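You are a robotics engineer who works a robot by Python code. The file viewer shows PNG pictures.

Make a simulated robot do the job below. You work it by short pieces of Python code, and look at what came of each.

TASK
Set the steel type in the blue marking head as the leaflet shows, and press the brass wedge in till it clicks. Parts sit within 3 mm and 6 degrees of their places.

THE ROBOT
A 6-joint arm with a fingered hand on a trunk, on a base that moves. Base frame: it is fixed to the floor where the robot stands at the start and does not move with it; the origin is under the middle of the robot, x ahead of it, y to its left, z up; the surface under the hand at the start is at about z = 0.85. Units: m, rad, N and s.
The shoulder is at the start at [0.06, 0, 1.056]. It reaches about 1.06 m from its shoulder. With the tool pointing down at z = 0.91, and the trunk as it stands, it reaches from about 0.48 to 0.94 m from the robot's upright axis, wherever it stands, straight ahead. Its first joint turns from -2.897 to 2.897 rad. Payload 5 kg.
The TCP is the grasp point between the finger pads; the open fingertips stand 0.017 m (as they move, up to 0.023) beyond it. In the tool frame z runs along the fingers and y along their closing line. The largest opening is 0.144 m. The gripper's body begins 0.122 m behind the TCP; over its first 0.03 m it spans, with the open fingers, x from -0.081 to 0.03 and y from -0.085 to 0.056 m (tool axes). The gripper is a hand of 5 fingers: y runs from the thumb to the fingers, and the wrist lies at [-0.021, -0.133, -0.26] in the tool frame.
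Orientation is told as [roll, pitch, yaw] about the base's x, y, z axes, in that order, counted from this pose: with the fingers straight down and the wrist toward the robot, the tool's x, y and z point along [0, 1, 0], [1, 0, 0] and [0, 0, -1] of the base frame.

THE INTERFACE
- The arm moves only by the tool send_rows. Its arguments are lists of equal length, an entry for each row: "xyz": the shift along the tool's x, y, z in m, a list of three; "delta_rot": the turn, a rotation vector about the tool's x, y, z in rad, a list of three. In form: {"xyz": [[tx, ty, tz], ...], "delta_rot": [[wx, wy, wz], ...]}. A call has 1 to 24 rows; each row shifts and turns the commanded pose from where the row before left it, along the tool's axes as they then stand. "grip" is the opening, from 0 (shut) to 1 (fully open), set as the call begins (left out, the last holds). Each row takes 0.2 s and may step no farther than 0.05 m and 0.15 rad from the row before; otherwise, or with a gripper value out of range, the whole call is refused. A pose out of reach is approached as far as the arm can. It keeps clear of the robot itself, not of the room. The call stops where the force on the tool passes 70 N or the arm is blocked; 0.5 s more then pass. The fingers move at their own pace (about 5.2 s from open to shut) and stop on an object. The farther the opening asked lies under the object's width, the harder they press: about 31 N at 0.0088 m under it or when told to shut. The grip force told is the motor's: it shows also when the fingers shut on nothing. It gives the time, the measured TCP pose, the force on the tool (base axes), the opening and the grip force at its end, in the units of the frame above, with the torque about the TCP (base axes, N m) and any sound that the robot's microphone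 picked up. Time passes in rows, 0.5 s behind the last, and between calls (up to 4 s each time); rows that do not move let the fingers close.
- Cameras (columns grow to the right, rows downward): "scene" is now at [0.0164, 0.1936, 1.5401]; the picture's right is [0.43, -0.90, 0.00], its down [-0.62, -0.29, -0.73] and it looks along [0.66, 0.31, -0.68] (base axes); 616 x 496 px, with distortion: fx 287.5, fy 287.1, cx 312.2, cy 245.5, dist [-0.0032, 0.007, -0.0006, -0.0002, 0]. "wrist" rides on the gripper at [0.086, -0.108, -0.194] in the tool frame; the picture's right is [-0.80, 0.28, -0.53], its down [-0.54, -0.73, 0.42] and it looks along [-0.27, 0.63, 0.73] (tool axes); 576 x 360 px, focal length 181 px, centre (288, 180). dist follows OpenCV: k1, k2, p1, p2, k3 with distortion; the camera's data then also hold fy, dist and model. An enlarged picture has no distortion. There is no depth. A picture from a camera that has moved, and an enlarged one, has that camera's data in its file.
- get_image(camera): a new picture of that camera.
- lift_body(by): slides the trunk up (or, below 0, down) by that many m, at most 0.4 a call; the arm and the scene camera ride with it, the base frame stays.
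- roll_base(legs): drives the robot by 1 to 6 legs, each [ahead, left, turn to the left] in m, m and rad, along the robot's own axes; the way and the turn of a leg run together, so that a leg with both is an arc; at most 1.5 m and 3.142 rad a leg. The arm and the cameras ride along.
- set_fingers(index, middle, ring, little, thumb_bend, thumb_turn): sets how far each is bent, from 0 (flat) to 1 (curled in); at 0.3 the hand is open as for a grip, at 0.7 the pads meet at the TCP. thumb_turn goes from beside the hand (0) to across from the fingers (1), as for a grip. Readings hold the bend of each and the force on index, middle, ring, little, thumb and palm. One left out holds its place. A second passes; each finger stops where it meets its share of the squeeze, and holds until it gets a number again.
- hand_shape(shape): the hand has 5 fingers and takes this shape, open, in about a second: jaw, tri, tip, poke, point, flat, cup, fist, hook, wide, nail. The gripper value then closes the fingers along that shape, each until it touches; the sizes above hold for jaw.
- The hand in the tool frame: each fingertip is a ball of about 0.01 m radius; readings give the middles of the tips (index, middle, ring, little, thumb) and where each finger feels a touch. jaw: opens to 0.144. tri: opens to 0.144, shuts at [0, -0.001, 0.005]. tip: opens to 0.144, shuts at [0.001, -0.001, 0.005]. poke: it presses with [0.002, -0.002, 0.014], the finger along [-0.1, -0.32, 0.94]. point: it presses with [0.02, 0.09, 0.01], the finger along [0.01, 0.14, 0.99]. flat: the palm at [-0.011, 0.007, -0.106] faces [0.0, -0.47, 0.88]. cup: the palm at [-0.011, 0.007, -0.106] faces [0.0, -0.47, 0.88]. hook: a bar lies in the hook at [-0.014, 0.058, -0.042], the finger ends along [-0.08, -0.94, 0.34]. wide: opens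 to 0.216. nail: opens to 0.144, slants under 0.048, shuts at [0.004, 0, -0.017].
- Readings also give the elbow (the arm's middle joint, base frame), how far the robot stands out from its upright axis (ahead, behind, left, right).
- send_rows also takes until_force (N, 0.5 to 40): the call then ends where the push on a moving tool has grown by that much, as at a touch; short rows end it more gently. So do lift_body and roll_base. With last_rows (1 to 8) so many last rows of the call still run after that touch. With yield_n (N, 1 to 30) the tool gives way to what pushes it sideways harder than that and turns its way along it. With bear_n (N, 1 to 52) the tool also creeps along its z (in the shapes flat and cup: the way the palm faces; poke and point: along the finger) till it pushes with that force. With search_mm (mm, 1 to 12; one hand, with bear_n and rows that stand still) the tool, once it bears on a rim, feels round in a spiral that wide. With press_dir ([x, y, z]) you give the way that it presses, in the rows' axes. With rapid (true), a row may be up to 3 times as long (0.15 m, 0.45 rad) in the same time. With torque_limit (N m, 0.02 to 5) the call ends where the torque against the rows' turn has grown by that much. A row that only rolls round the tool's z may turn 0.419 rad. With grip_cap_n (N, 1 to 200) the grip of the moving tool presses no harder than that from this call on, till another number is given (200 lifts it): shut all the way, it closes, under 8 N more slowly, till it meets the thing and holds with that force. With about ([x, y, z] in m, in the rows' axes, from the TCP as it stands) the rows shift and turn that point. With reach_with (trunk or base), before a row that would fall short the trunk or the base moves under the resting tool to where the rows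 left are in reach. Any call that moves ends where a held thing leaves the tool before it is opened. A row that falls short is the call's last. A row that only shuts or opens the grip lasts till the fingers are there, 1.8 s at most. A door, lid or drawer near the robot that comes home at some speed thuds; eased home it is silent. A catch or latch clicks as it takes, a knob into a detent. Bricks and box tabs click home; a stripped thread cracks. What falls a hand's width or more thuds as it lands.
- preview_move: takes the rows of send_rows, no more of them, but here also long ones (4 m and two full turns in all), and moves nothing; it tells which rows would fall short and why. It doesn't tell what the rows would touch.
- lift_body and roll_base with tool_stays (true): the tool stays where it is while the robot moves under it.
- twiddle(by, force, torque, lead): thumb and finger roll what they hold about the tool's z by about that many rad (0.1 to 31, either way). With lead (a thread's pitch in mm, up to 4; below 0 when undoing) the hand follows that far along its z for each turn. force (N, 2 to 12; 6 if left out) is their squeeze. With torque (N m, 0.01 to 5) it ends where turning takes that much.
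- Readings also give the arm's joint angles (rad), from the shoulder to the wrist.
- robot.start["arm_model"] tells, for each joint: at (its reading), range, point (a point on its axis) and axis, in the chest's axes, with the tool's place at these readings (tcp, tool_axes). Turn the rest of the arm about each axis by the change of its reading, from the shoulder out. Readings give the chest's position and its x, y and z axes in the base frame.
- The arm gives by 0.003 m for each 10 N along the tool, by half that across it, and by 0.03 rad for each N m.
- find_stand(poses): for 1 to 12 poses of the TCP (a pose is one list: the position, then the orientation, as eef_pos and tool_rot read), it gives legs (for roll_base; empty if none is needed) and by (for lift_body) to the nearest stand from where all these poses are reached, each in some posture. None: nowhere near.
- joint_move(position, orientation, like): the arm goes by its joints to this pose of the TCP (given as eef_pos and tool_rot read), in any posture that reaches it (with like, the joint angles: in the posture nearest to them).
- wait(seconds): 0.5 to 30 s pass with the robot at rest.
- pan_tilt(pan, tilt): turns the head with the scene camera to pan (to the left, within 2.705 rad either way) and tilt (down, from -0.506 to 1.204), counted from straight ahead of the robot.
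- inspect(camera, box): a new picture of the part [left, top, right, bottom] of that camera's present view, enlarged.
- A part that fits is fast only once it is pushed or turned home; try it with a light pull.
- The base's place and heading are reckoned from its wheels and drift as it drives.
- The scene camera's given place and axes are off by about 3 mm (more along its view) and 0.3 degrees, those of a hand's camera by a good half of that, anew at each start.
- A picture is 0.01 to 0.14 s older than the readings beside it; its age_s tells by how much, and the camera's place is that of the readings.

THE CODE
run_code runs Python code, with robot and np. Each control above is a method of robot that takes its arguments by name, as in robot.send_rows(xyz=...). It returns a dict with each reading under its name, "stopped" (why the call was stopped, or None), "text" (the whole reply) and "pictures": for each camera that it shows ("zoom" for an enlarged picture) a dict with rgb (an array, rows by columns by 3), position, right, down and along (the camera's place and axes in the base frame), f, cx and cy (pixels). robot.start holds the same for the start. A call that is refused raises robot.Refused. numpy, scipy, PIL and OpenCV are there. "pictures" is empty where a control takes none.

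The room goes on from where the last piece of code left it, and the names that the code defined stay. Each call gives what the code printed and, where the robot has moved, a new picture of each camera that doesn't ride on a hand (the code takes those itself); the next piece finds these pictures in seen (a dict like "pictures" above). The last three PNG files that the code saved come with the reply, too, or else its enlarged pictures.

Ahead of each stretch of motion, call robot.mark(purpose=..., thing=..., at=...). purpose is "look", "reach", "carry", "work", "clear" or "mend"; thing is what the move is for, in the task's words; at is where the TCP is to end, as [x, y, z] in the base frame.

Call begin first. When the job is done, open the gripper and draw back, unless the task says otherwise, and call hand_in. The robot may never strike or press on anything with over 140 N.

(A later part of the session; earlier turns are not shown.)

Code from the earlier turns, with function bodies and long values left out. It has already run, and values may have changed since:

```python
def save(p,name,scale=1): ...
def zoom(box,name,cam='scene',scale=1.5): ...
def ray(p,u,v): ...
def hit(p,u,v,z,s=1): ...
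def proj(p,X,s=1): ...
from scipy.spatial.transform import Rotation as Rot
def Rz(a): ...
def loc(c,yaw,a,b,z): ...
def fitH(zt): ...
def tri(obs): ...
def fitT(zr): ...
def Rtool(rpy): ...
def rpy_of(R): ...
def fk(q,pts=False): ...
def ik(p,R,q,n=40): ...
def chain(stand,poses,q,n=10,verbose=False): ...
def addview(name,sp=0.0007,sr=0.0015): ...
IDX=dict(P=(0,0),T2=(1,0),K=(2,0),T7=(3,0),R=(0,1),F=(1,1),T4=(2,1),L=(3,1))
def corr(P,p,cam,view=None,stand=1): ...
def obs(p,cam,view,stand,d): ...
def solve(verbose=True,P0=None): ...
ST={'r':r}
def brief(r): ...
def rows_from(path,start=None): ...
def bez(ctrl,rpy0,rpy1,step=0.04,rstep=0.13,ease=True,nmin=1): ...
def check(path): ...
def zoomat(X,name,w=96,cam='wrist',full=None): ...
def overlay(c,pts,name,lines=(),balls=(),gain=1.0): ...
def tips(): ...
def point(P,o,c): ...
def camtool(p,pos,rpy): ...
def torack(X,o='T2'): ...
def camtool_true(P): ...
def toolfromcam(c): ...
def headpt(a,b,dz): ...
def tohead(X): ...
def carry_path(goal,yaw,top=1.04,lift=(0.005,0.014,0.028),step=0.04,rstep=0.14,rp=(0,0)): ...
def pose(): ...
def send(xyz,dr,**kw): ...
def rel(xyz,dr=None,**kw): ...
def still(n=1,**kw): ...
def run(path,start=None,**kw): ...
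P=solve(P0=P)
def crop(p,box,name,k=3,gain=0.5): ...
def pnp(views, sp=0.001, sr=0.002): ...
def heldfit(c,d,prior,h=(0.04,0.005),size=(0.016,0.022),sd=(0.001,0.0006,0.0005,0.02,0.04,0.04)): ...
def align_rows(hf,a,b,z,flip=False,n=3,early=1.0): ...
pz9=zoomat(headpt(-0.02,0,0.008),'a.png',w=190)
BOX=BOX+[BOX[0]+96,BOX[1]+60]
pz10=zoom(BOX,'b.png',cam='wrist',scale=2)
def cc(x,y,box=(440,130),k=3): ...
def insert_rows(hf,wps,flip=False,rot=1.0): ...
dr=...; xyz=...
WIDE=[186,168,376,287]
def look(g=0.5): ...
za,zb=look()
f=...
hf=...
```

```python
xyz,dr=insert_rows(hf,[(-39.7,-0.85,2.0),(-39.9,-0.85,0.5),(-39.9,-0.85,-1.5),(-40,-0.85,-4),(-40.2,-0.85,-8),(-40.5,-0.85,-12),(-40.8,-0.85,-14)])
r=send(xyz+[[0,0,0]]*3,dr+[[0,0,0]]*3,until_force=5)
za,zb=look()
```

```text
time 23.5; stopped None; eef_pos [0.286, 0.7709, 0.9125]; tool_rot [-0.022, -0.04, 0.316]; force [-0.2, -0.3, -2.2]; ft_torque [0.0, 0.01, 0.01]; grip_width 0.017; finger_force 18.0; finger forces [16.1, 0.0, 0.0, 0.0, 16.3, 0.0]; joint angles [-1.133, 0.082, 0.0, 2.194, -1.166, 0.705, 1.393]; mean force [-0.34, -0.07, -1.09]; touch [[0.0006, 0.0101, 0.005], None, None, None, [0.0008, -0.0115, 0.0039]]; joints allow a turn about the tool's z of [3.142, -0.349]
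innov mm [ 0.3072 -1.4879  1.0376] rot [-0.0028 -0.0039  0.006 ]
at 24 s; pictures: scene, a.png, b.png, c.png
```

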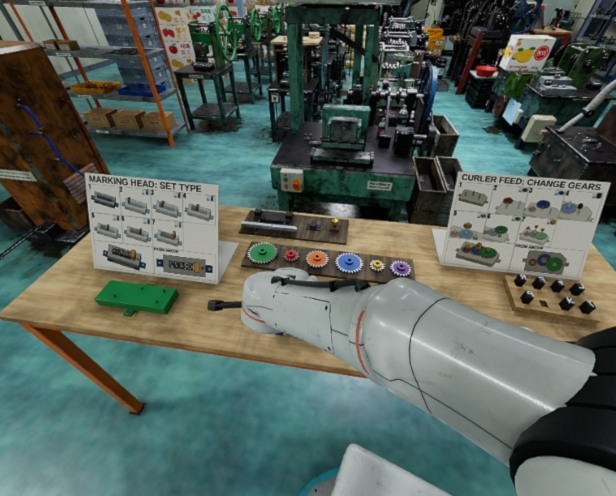

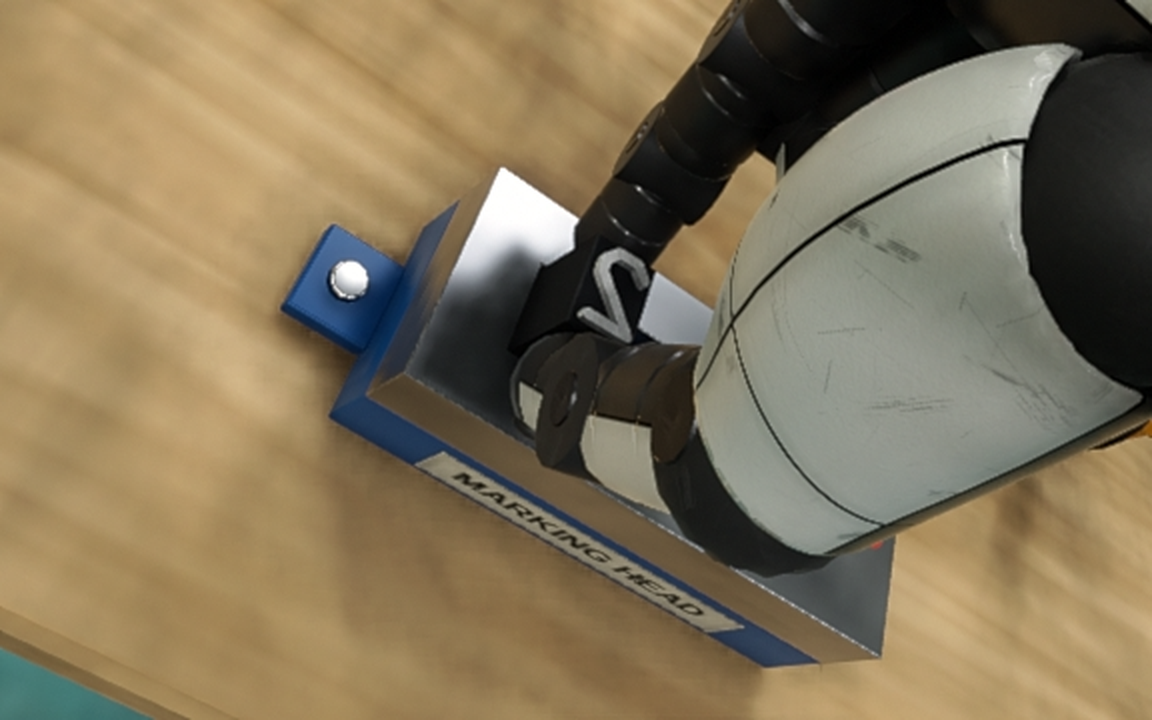

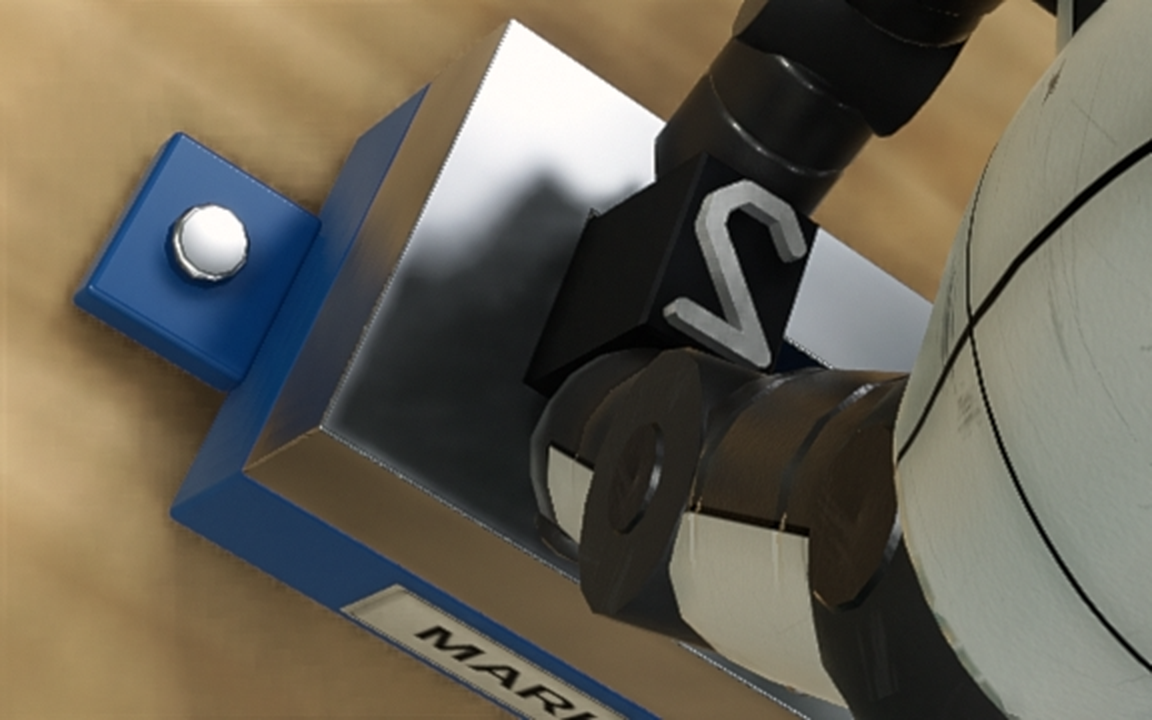

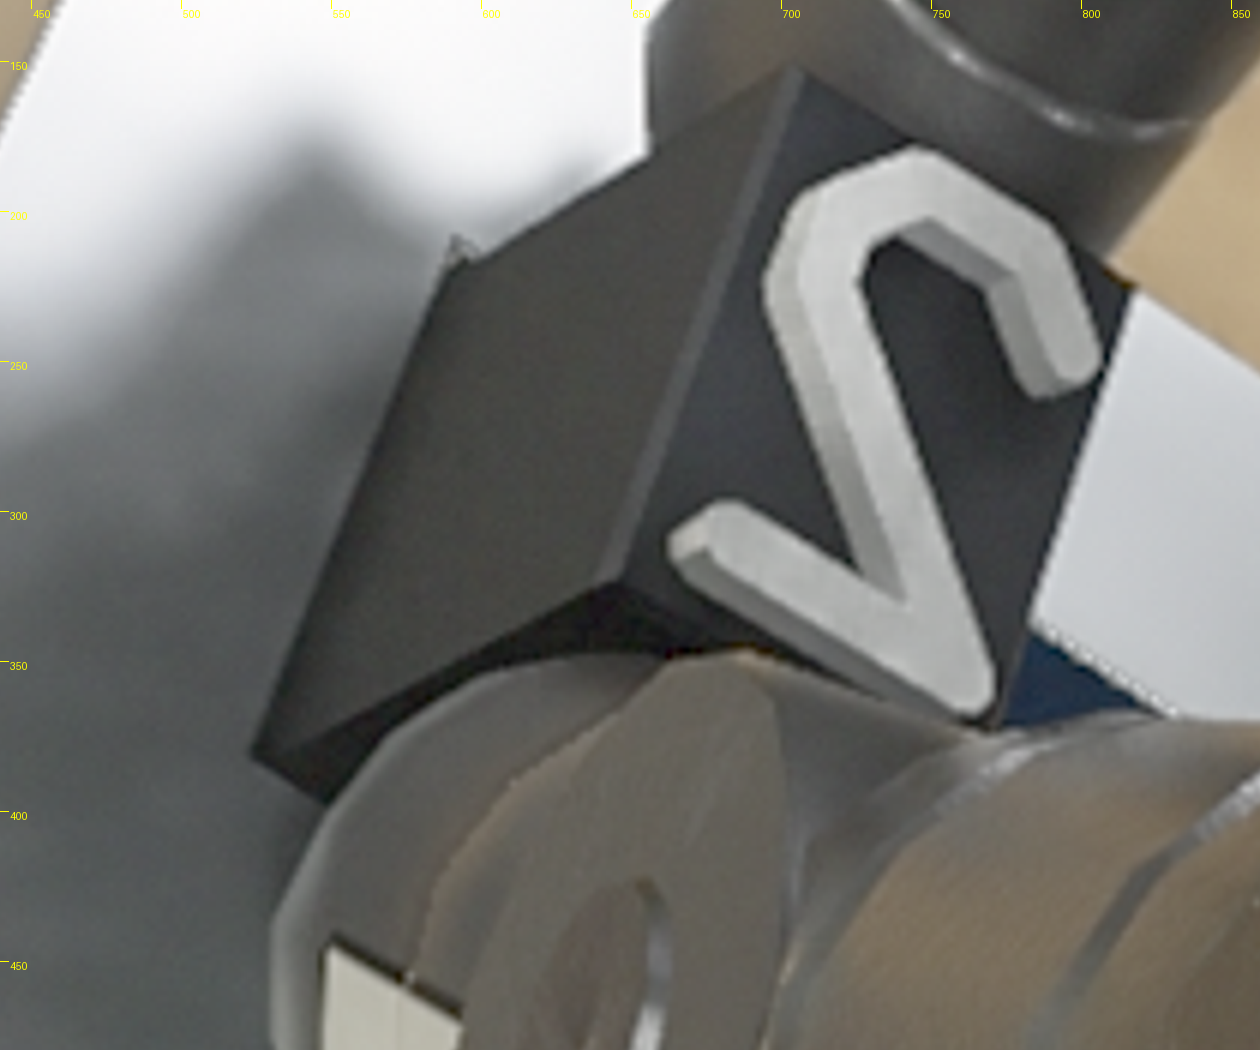

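```python
f=pnp([(za,{'head.bl':(502,166),'head.fl':(405,372),'head.fr':(883,657),'headfoot.fl':(329,416),'headfoot.fr':(766,669)}),
       (zb,{'head.bl':(512,17),'head.fl':(321,427),'headfoot.fl':(169,515),'headfoot.bl':(358,139),'slot.bl':cc(455,234),'slot.fl':cc(246,755)})])
hf=heldfit(f(zb),{'t.bl':cc(790,64),'t.br':cc(1138,286),'t.fl':cc(613,579),'b.bl':cc(286,383),'b.fl':cc(84,859)},[0,0.0009,-0.0021],h=(0.0376,0.0005))
print(tohead(hf['tp']),rpy_of(hf['tR']))
def headrows(ds,R=None):
    R=pose()[1] if R is None else R
    return [R.T@(headpt(*(np.array(d)/1000))-headpt(0,0,0)) for d in ds]
r=rel(headrows([(-0.3,0,-1.2),(-0.3,0,-1.2),(0,0,-1),(0,0,-1),(0,0,-1),(0,0,-1),(0,0,-1),(0,0,-1)]),until_force=3)
za,zb=look()
```

```text
pnp [-0.3082 -1.3368  0.9377  0.372  -0.0694  0.5906] max 1.9
in tool mm [-0.0497  1.1139 -1.7986] rot [0.0412 0.0165 0.0138] h 0.0376 max 1.4 sd [0.1811 0.2362 0.3948 5.3579 4.2346 4.2628 0.355 ]
top [-40.5851  -0.4953  23.8045] bottom [-40.3302  -0.51   -13.822 ] rpy in head [-0.0068  0.0005  0.0094]
[-40.5677  -1.5352  21.9616] [-0.0235 -0.0405  0.3121]
time 24.8; stopped stopped in row 4: the force on the tool changed by as much as was asked; the commanded pose now lies on the row's line, as far along as the tool got; eef_pos [0.2857, 0.7706, 0.9115]; tool_rot [-0.022, -0.042, 0.312]; force [0.4, 1.0, -0.2]; ft_torque [0.04, 0.04, -0.06]; grip_width 0.0169; finger_force 18.5; finger forces [16.8, 0.0, 0.0, 0.1, 16.9, 0.0]; joint angles [-1.133, 0.087, 0.0, 2.196, -1.171, 0.702, 1.401]; touch [[0.0012, 0.01, 0.0056], None, None, None, [0.0011, -0.0116, 0.0051]]; joints allow a turn about the tool's z of [3.142, -0.349]; stopped in row 4 the force on the tool changed by as much as was asked; the commanded pose now lies on the row's line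, as far along as the tool got
innov mm [ 0.0101 -1.5508  7.8711] rot [-0.0005 -0.0034 -0.0016]
at 25 s; pictures: scene, a.png, b.png, c.png
```

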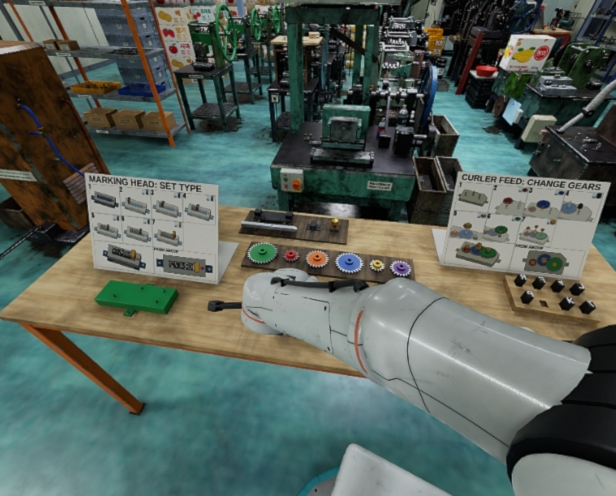

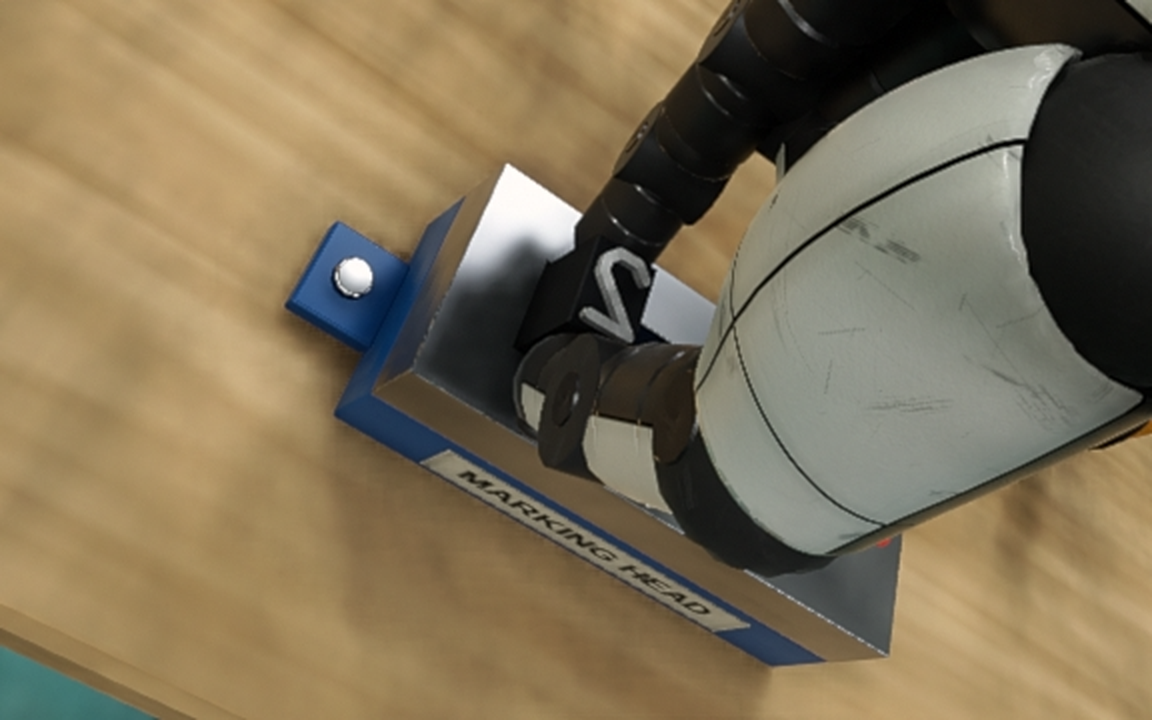

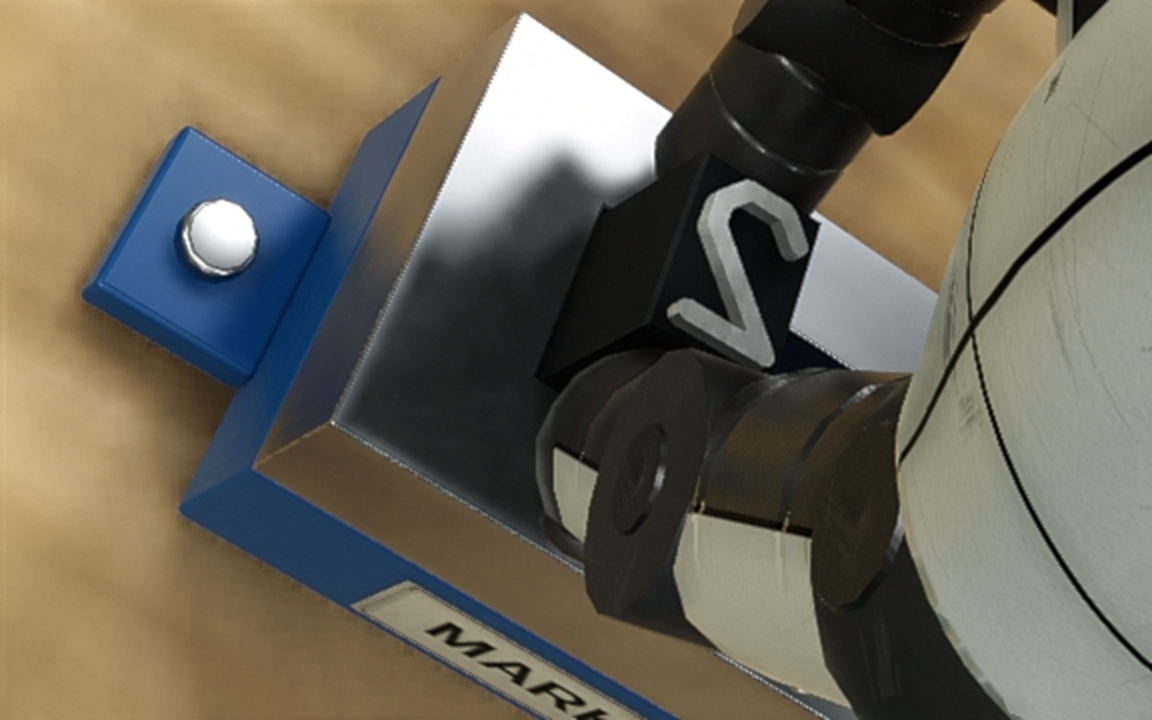

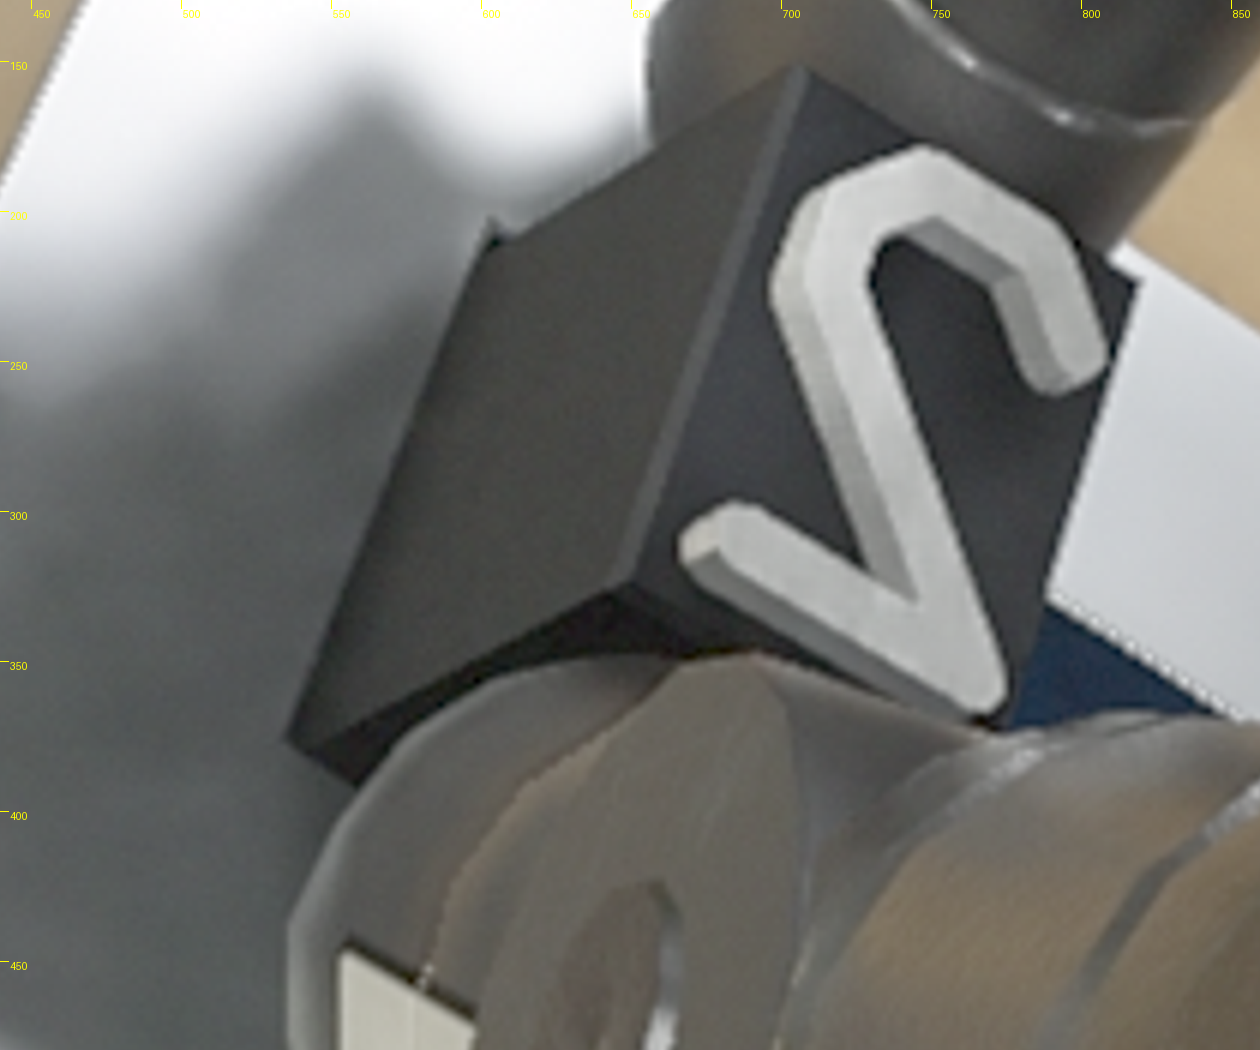

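```python
TILT=Rot.from_rotvec([-0.04,0,0]).as_matrix(); TOP_T=np.array([-0.0001,0.0008,-0.002])
def grasp_pose(o):
    R=Rtool([0,0,P['ryaw']])@TILT; return point(P,o,'c')-R@TOP_T,R
def go_path(goal,Rg,top=1.04,lift=(0.005,0.014,0.028),step=0.043,rstep=0.14,yaw0=None,yaw1=None,bulge=(0.03,0.015,0)):
    p,R=pose(); path=[(p+[0,0,h],R) for h in lift]; s=p+[0,0,lift[-1] if lift else 0]
    c1=s.copy(); c1[2]=top; c2=np.array(goal,float); c2[2]=top; a=rpy_of(R); b=rpy_of(Rg)
    if yaw0 is not None: a[2]+=2*np.pi*round((yaw0-a[2])/2/np.pi)
    if yaw1 is not None: b[2]+=2*np.pi*round((yaw1-b[2])/2/np.pi)
    return path+bez([s,c1,(c1+c2)/2+bulge,c2,goal],a,b,step=step,rstep=rstep)
robot.mark(purpose='clear',thing='steel type 2',at=(pose()[0]+[0,0,0.028]).tolist())
r=rel([[0,0,0]]+headrows([(0,0,4),(0,0,10),(0,0,14)]),grip=0.27)
g7,R7=grasp_pose('T7')
path=go_path(g7+[0,0,0.03],R7,lift=(),top=1.03); check(path)
if r['grip_width']>0.03:
    robot.mark(purpose='reach',thing='steel type 7',at=g7.tolist())
    r=run(path)
za=zoom(WIDE,'a.png',cam='wrist',scale=2); zb=zoom(BOX,'b.png',cam='wrist',scale=2)
pts=[point(P,o,c) for o in IDX for c in ('fl','fr','br','bl')]
overlay(corr(P,za,'w'),pts,'a.png',gain=0.7)
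sH=zoom([262,290,342,354],'c.png',scale=2)
```

```text
time 26.9; stopped None; eef_pos [0.2872, 0.7721, 0.9369]; tool_rot [-0.022, -0.041, 0.315]; force [-0.2, -0.3, -0.1]; ft_torque [-0.02, 0.02, -0.02]; grip_width 0.0406; finger_force 0.1; finger forces [0.1, 0.0, 0.0, 0.0, 0.1, 0.0]; joint angles [-1.134, 0.042, 0.0, 2.168, -1.107, 0.75, 1.292]; joints allow a turn about the tool's z of [3.142, -0.349]
innov mm [ 1.5  1.5 -2.6] rot [-0.0003  0.001   0.003 ]
rows 22 err 0.0001 minsv 0.053 maxdq 0.24 margin 0.30 end [ 0.5615  0.72    0.      1.2205  0.4282  0.9322 -1.4131]
time 32.5; stopped None; eef_pos [0.6769, 0.0434, 0.9253]; tool_rot [0.004, -0.043, 0.226]; force [-0.2, -0.3, -0.3]; ft_torque [-0.01, -0.01, 0.01]; grip_width 0.0406; finger_force 0.2; finger forces [0.0, 0.0, 0.0, 0.1, 0.0, 0.0]; joint angles [0.562, 0.724, 0.0, 1.218, 0.435, 0.934, -1.421]; joints allow a turn about the tool's z of [0.524, -0.698]
innov mm [ 1.1829 -0.6356 -3.2735] rot [ 0.0046 -0.002   0.0029]
at 33 s; pictures: scene, b.png, a.png, c.png
```

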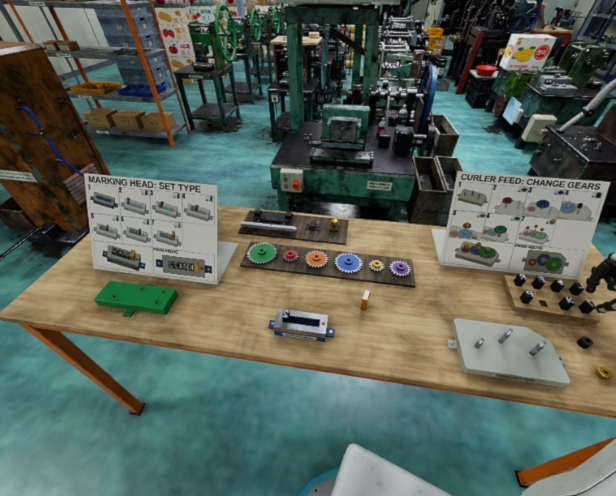

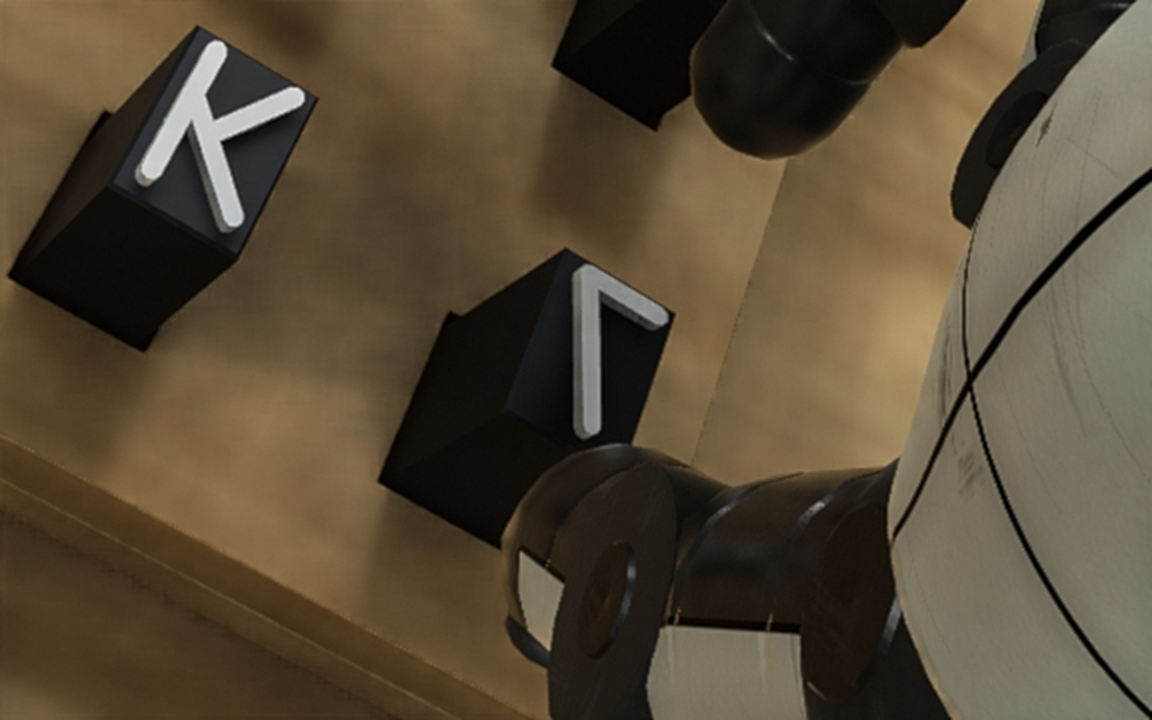

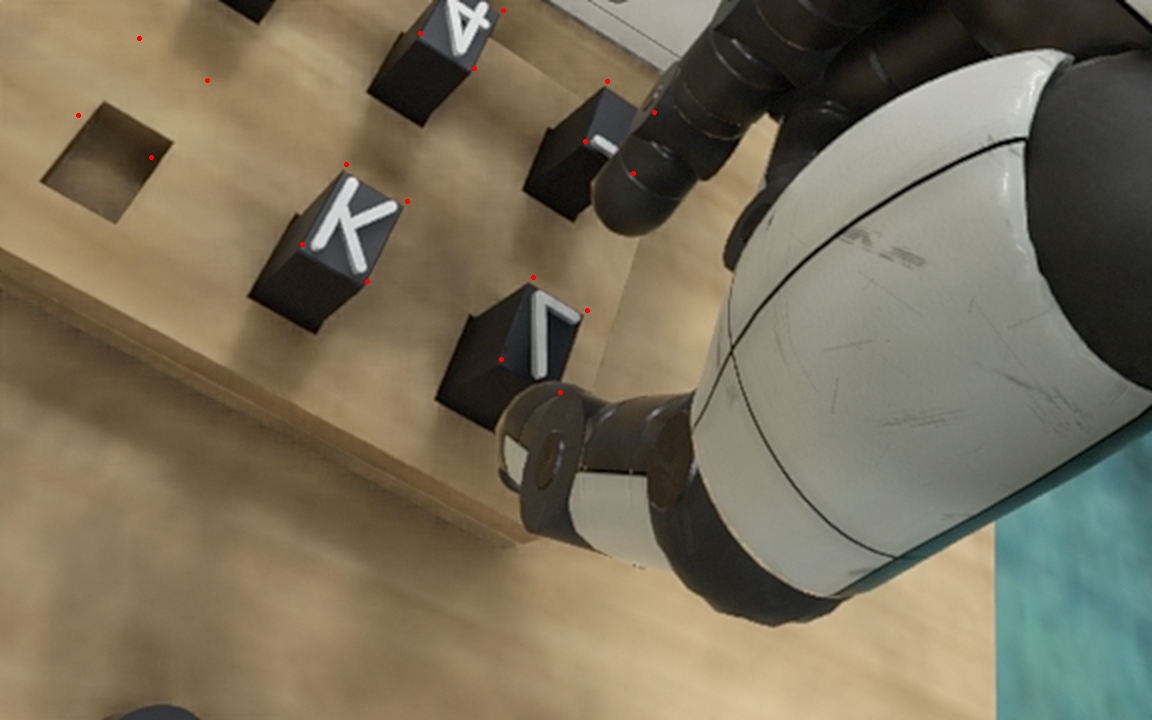

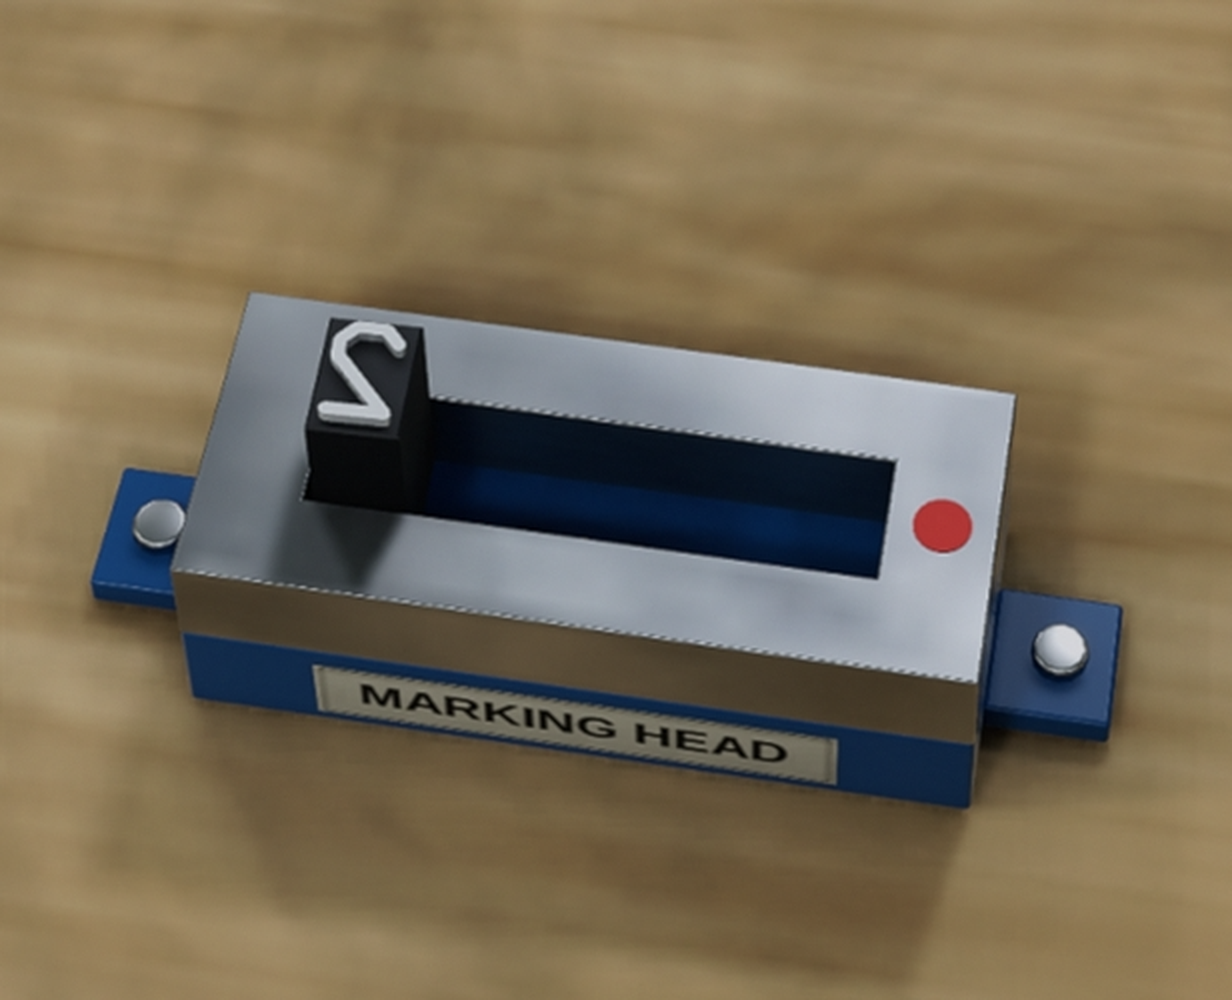

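```python
v7=[(zb,{'K.bl':(197,25),'K.br':(320,98),'K.fr':(238,259),'K.fl':(109,184),'T7.bl':(566,247),'T7.br':(676,313),'T7.fl':(505,411),'holeK.fl':(6,276),'holeK.fr':(145,353),'holeT7.fl':(376,482),'holeL.fl':(551,66),'holeL.fr':(657,132)}),
 (za,{'holeT2.fl':(39,181),'holeT2.bl':(104,100),'holeT2.br':(174,142),'holeT2.fr':(116,224),'holeT4.fl':(366,92),'holeT4.fr':(422,128),'L.bl':(606,86)})]
f=pnp(v7); tp,tR=toolfromcam(f(zb)); print(tp,rpy_of(tR),pose()[0],g7)
def descend(tp,tR,g,Rg,fr=(0.3,0.65,0.9,1.0)):
    path=[(np.r_[tp[:2]+(g-tp)[:2]*min(1,k*2.5),tp[2]+(g-tp)[2]*k],Rg) for k in fr]
    return run(path,start=(tp,tR))
r=descend(tp,tR,g7,R7)
za,zb=look()
```

```text
pnp [ 1.0662  0.0699  0.2293 -0.2884 -1.6507  1.4499] max 3.6
[0.6778 0.0438 0.9264] [ 0.0013 -0.0423  0.2282] [0.6768 0.0435 0.9256] [0.6757 0.044  0.8986]
time 33.8; stopped None; eef_pos [0.6744, 0.0443, 0.8975]; tool_rot [0.004, -0.04, 0.217]; force [-0.4, 0.1, -0.8]; ft_torque [0.0, 0.01, 0.0]; grip_width 0.0406; finger_force 0.0; finger forces [0.0, 0.0, 0.0, 0.0, 0.0, 0.0]; joint angles [0.562, 0.742, 0.0, 1.26, 0.489, 0.874, -1.45]; joints allow a turn about the tool's z of [0.524, -0.698]
innov mm [-0.3486  0.5772 -0.259 ] rot [ 0.0018  0.0007 -0.0036]
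at 34 s; pictures: scene, a.png, b.png, c.png
```

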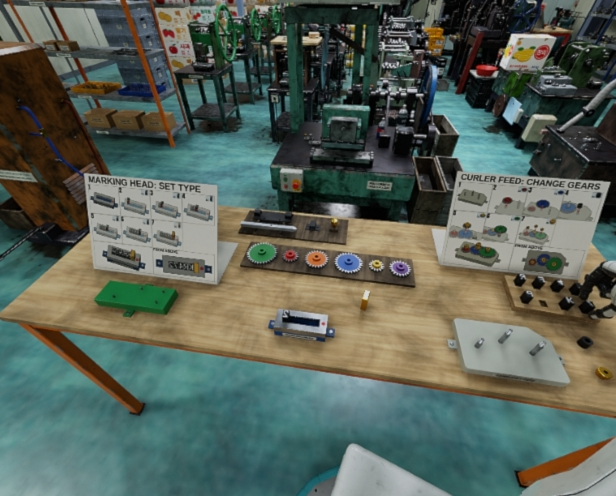

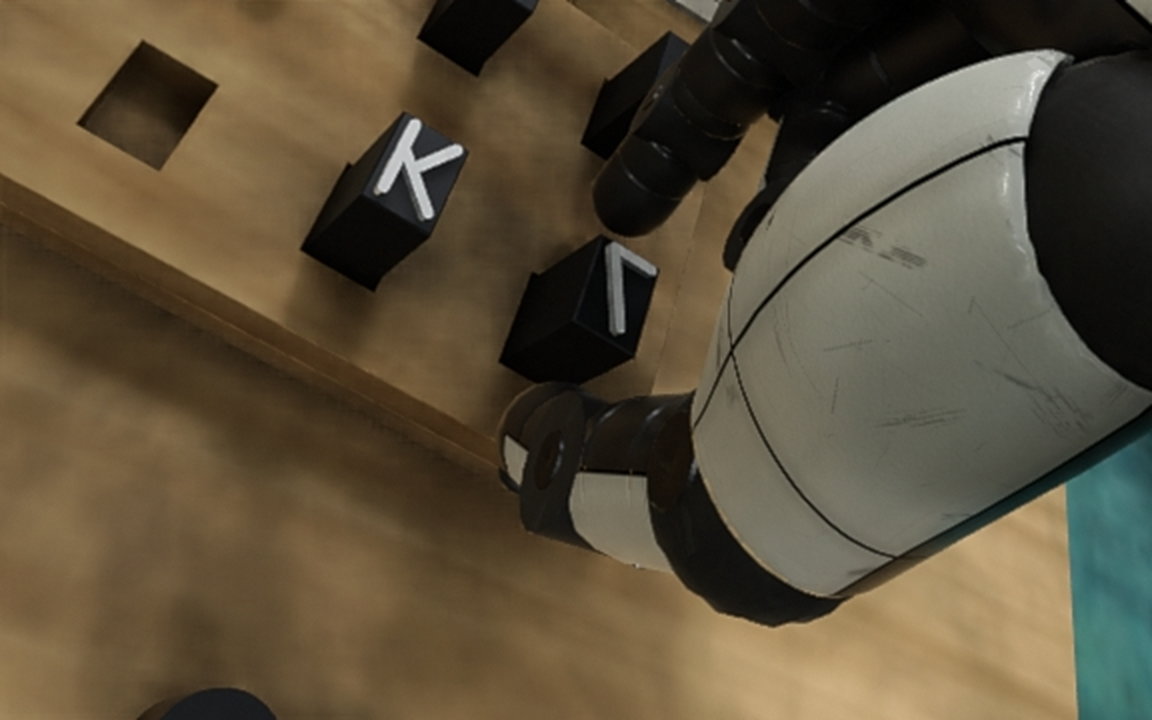

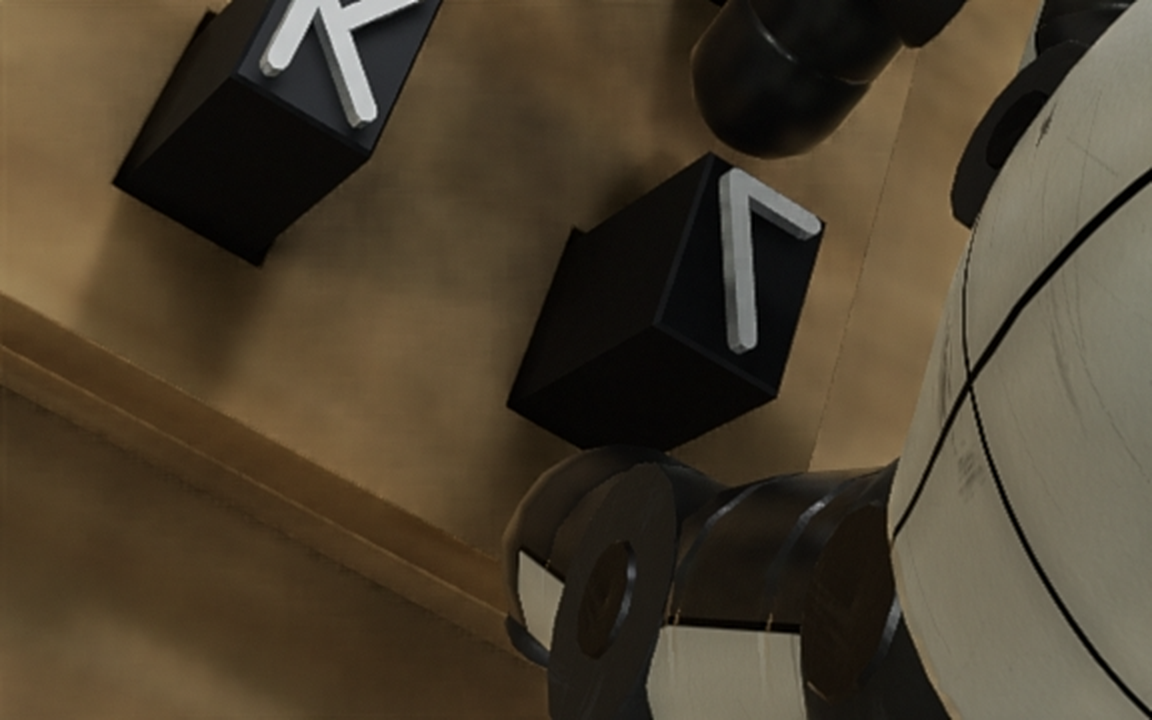

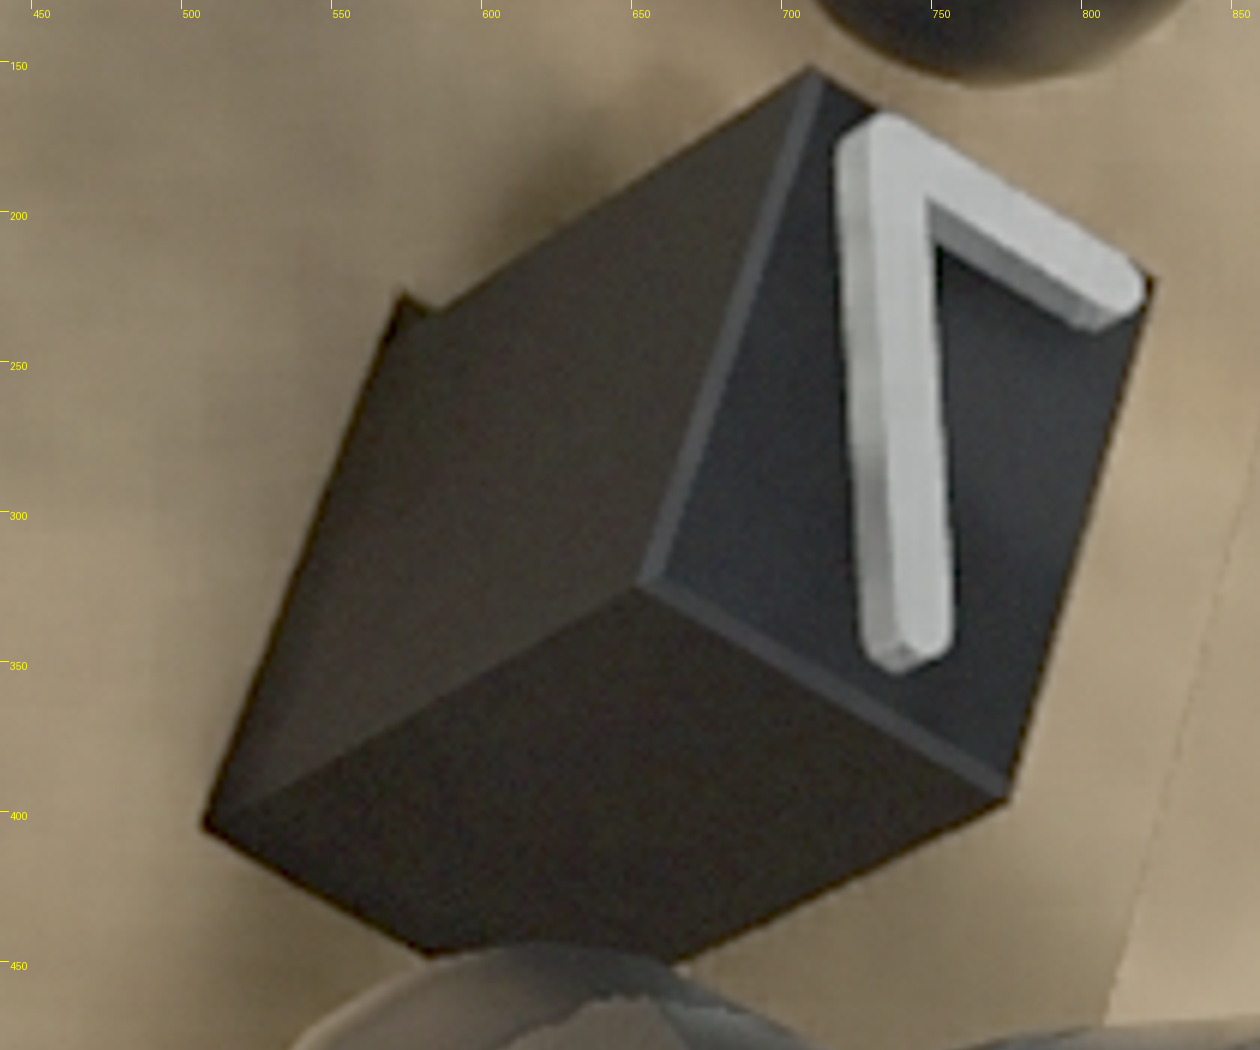

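```python
f=pnp([(zb,{'T7.bl':cc(810,63),'T7.br':cc(1157,277),'T7.fl':cc(638,584),'T7.fr':cc(1012,801),'K.fl':(233,76),'K.fr':(370,157),'holeK.fl':(111,183),'holeK.fr':(260,268),'holeT7.fl':cc(198,826)}),
 (za,{'holeT2.fl':(76,124),'holeT2.bl':(141,38),'holeT2.br':(219,85),'holeT2.fr':(160,171),'holeT4.fl':(417,37),'holeT4.fr':(478,76),'K.bl':(404,111),'K.br':(469,152)})])
tp,tR=toolfromcam(f(zb)); top7=tR.T@(point(P,'T7','c')-tp); print(top7*1000)
def held_ok(r,w=(0.013,0.021)): return w[0]<r['grip_width']<w[1] and r['finger forces'][0]>10 and r['finger forces'][4]>10
r=still(1,grip=0,grip_cap_n=18)
if held_ok(r):
    Rg=Rtool([0,0,P['hyaw']])@TILT
    path=go_path(headpt(-0.019,-0.0012,0.047),Rg); check(path)
    robot.mark(purpose='carry',thing='steel type 7',at=headpt(-0.0245,0,0.02).tolist())
    r=run(path); print(r['fingertips'])
za,zb=look()
```

```text
pnp [ 1.7593  0.1831  0.1406 -2.2841  0.1263  0.4979] max 4.6
[-0.9682  1.6731 -1.8761]
time 36.2; stopped None; eef_pos [0.6745, 0.0443, 0.8974]; tool_rot [0.004, -0.041, 0.218]; force [1.6, 1.1, -0.5]; ft_torque [0.03, -0.08, 0.02]; grip_width 0.0172; finger_force 18.1; finger forces [17.4, 0.0, 0.0, 0.1, 15.9, 0.0]; joint angles [0.562, 0.742, 0.0, 1.262, 0.49, 0.873, -1.45]; mean force [0.57, 0.23, 0.15]; touch [[0.0022, 0.0102, 0.0057], None, None, None, [0.0012, -0.0128, 0.0043]]; joints allow a turn about the tool's z of [0.524, -0.698]
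innov mm [-0.0611  0.2667 -0.2197] rot [ 0.0009 -0.0007 -0.0004]
rows 25 err 0.0001 minsv 0.054 maxdq 0.23 margin 0.30 end [-1.0967 -0.0021  0.      2.22   -1.1002  0.7183  1.308 ]
time 42.1; stopped None; eef_pos [0.2915, 0.7442, 0.9529]; tool_rot [-0.002, -0.038, 0.291]; force [0.1, -0.2, -0.6]; ft_torque [0.02, -0.02, -0.02]; grip_width 0.0174; finger_force 18.3; finger forces [17.0, 0.1, 0.0, 0.1, 17.0, 0.0]; joint angles [-1.084, -0.044, 0.0, 2.218, -1.054, 0.738, 1.234]; touch [[0.002, 0.0094, 0.0049], None, None, None, [0.002, -0.0121, 0.0035]]; joints allow a turn about the tool's z of [3.142, -0.349]
innov mm [-3.1821 -0.7751 -1.2362] rot [-0.0026  0.0013  0.004 ]
time 42.8; stopped None; eef_pos [0.2903, 0.7483, 0.9369]; tool_rot [-0.002, -0.038, 0.291]; force [-0.5, -0.6, -1.7]; ft_torque [-0.01, 0.0, 0.02]; grip_width 0.0174; finger_force 17.7; finger forces [16.9, 0.0, 0.0, 0.0, 17.0, 0.0]; joint angles [-1.094, -0.01, 0.0, 2.231, -1.098, 0.716, 1.307]; touch [[0.0023, 0.0103, 0.0051], None, None, None, [0.0016, -0.0118, 0.0045]]; joints allow a turn about the tool's z of [3.142, -0.349]
innov mm [0.8413 0.54   0.1154] rot [-0.0003  0.0002 -0.0007]
[[0.0019, 0.0166, 0.006], [-0.0114, -0.0026, -0.0843], [-0.0351, -0.0056, -0.0926], [-0.0519, -0.0069, -0.1], [0.0029, -0.0206, 0.0033]]
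at 43 s; pictures: scene, a.png, b.png, c.png
```

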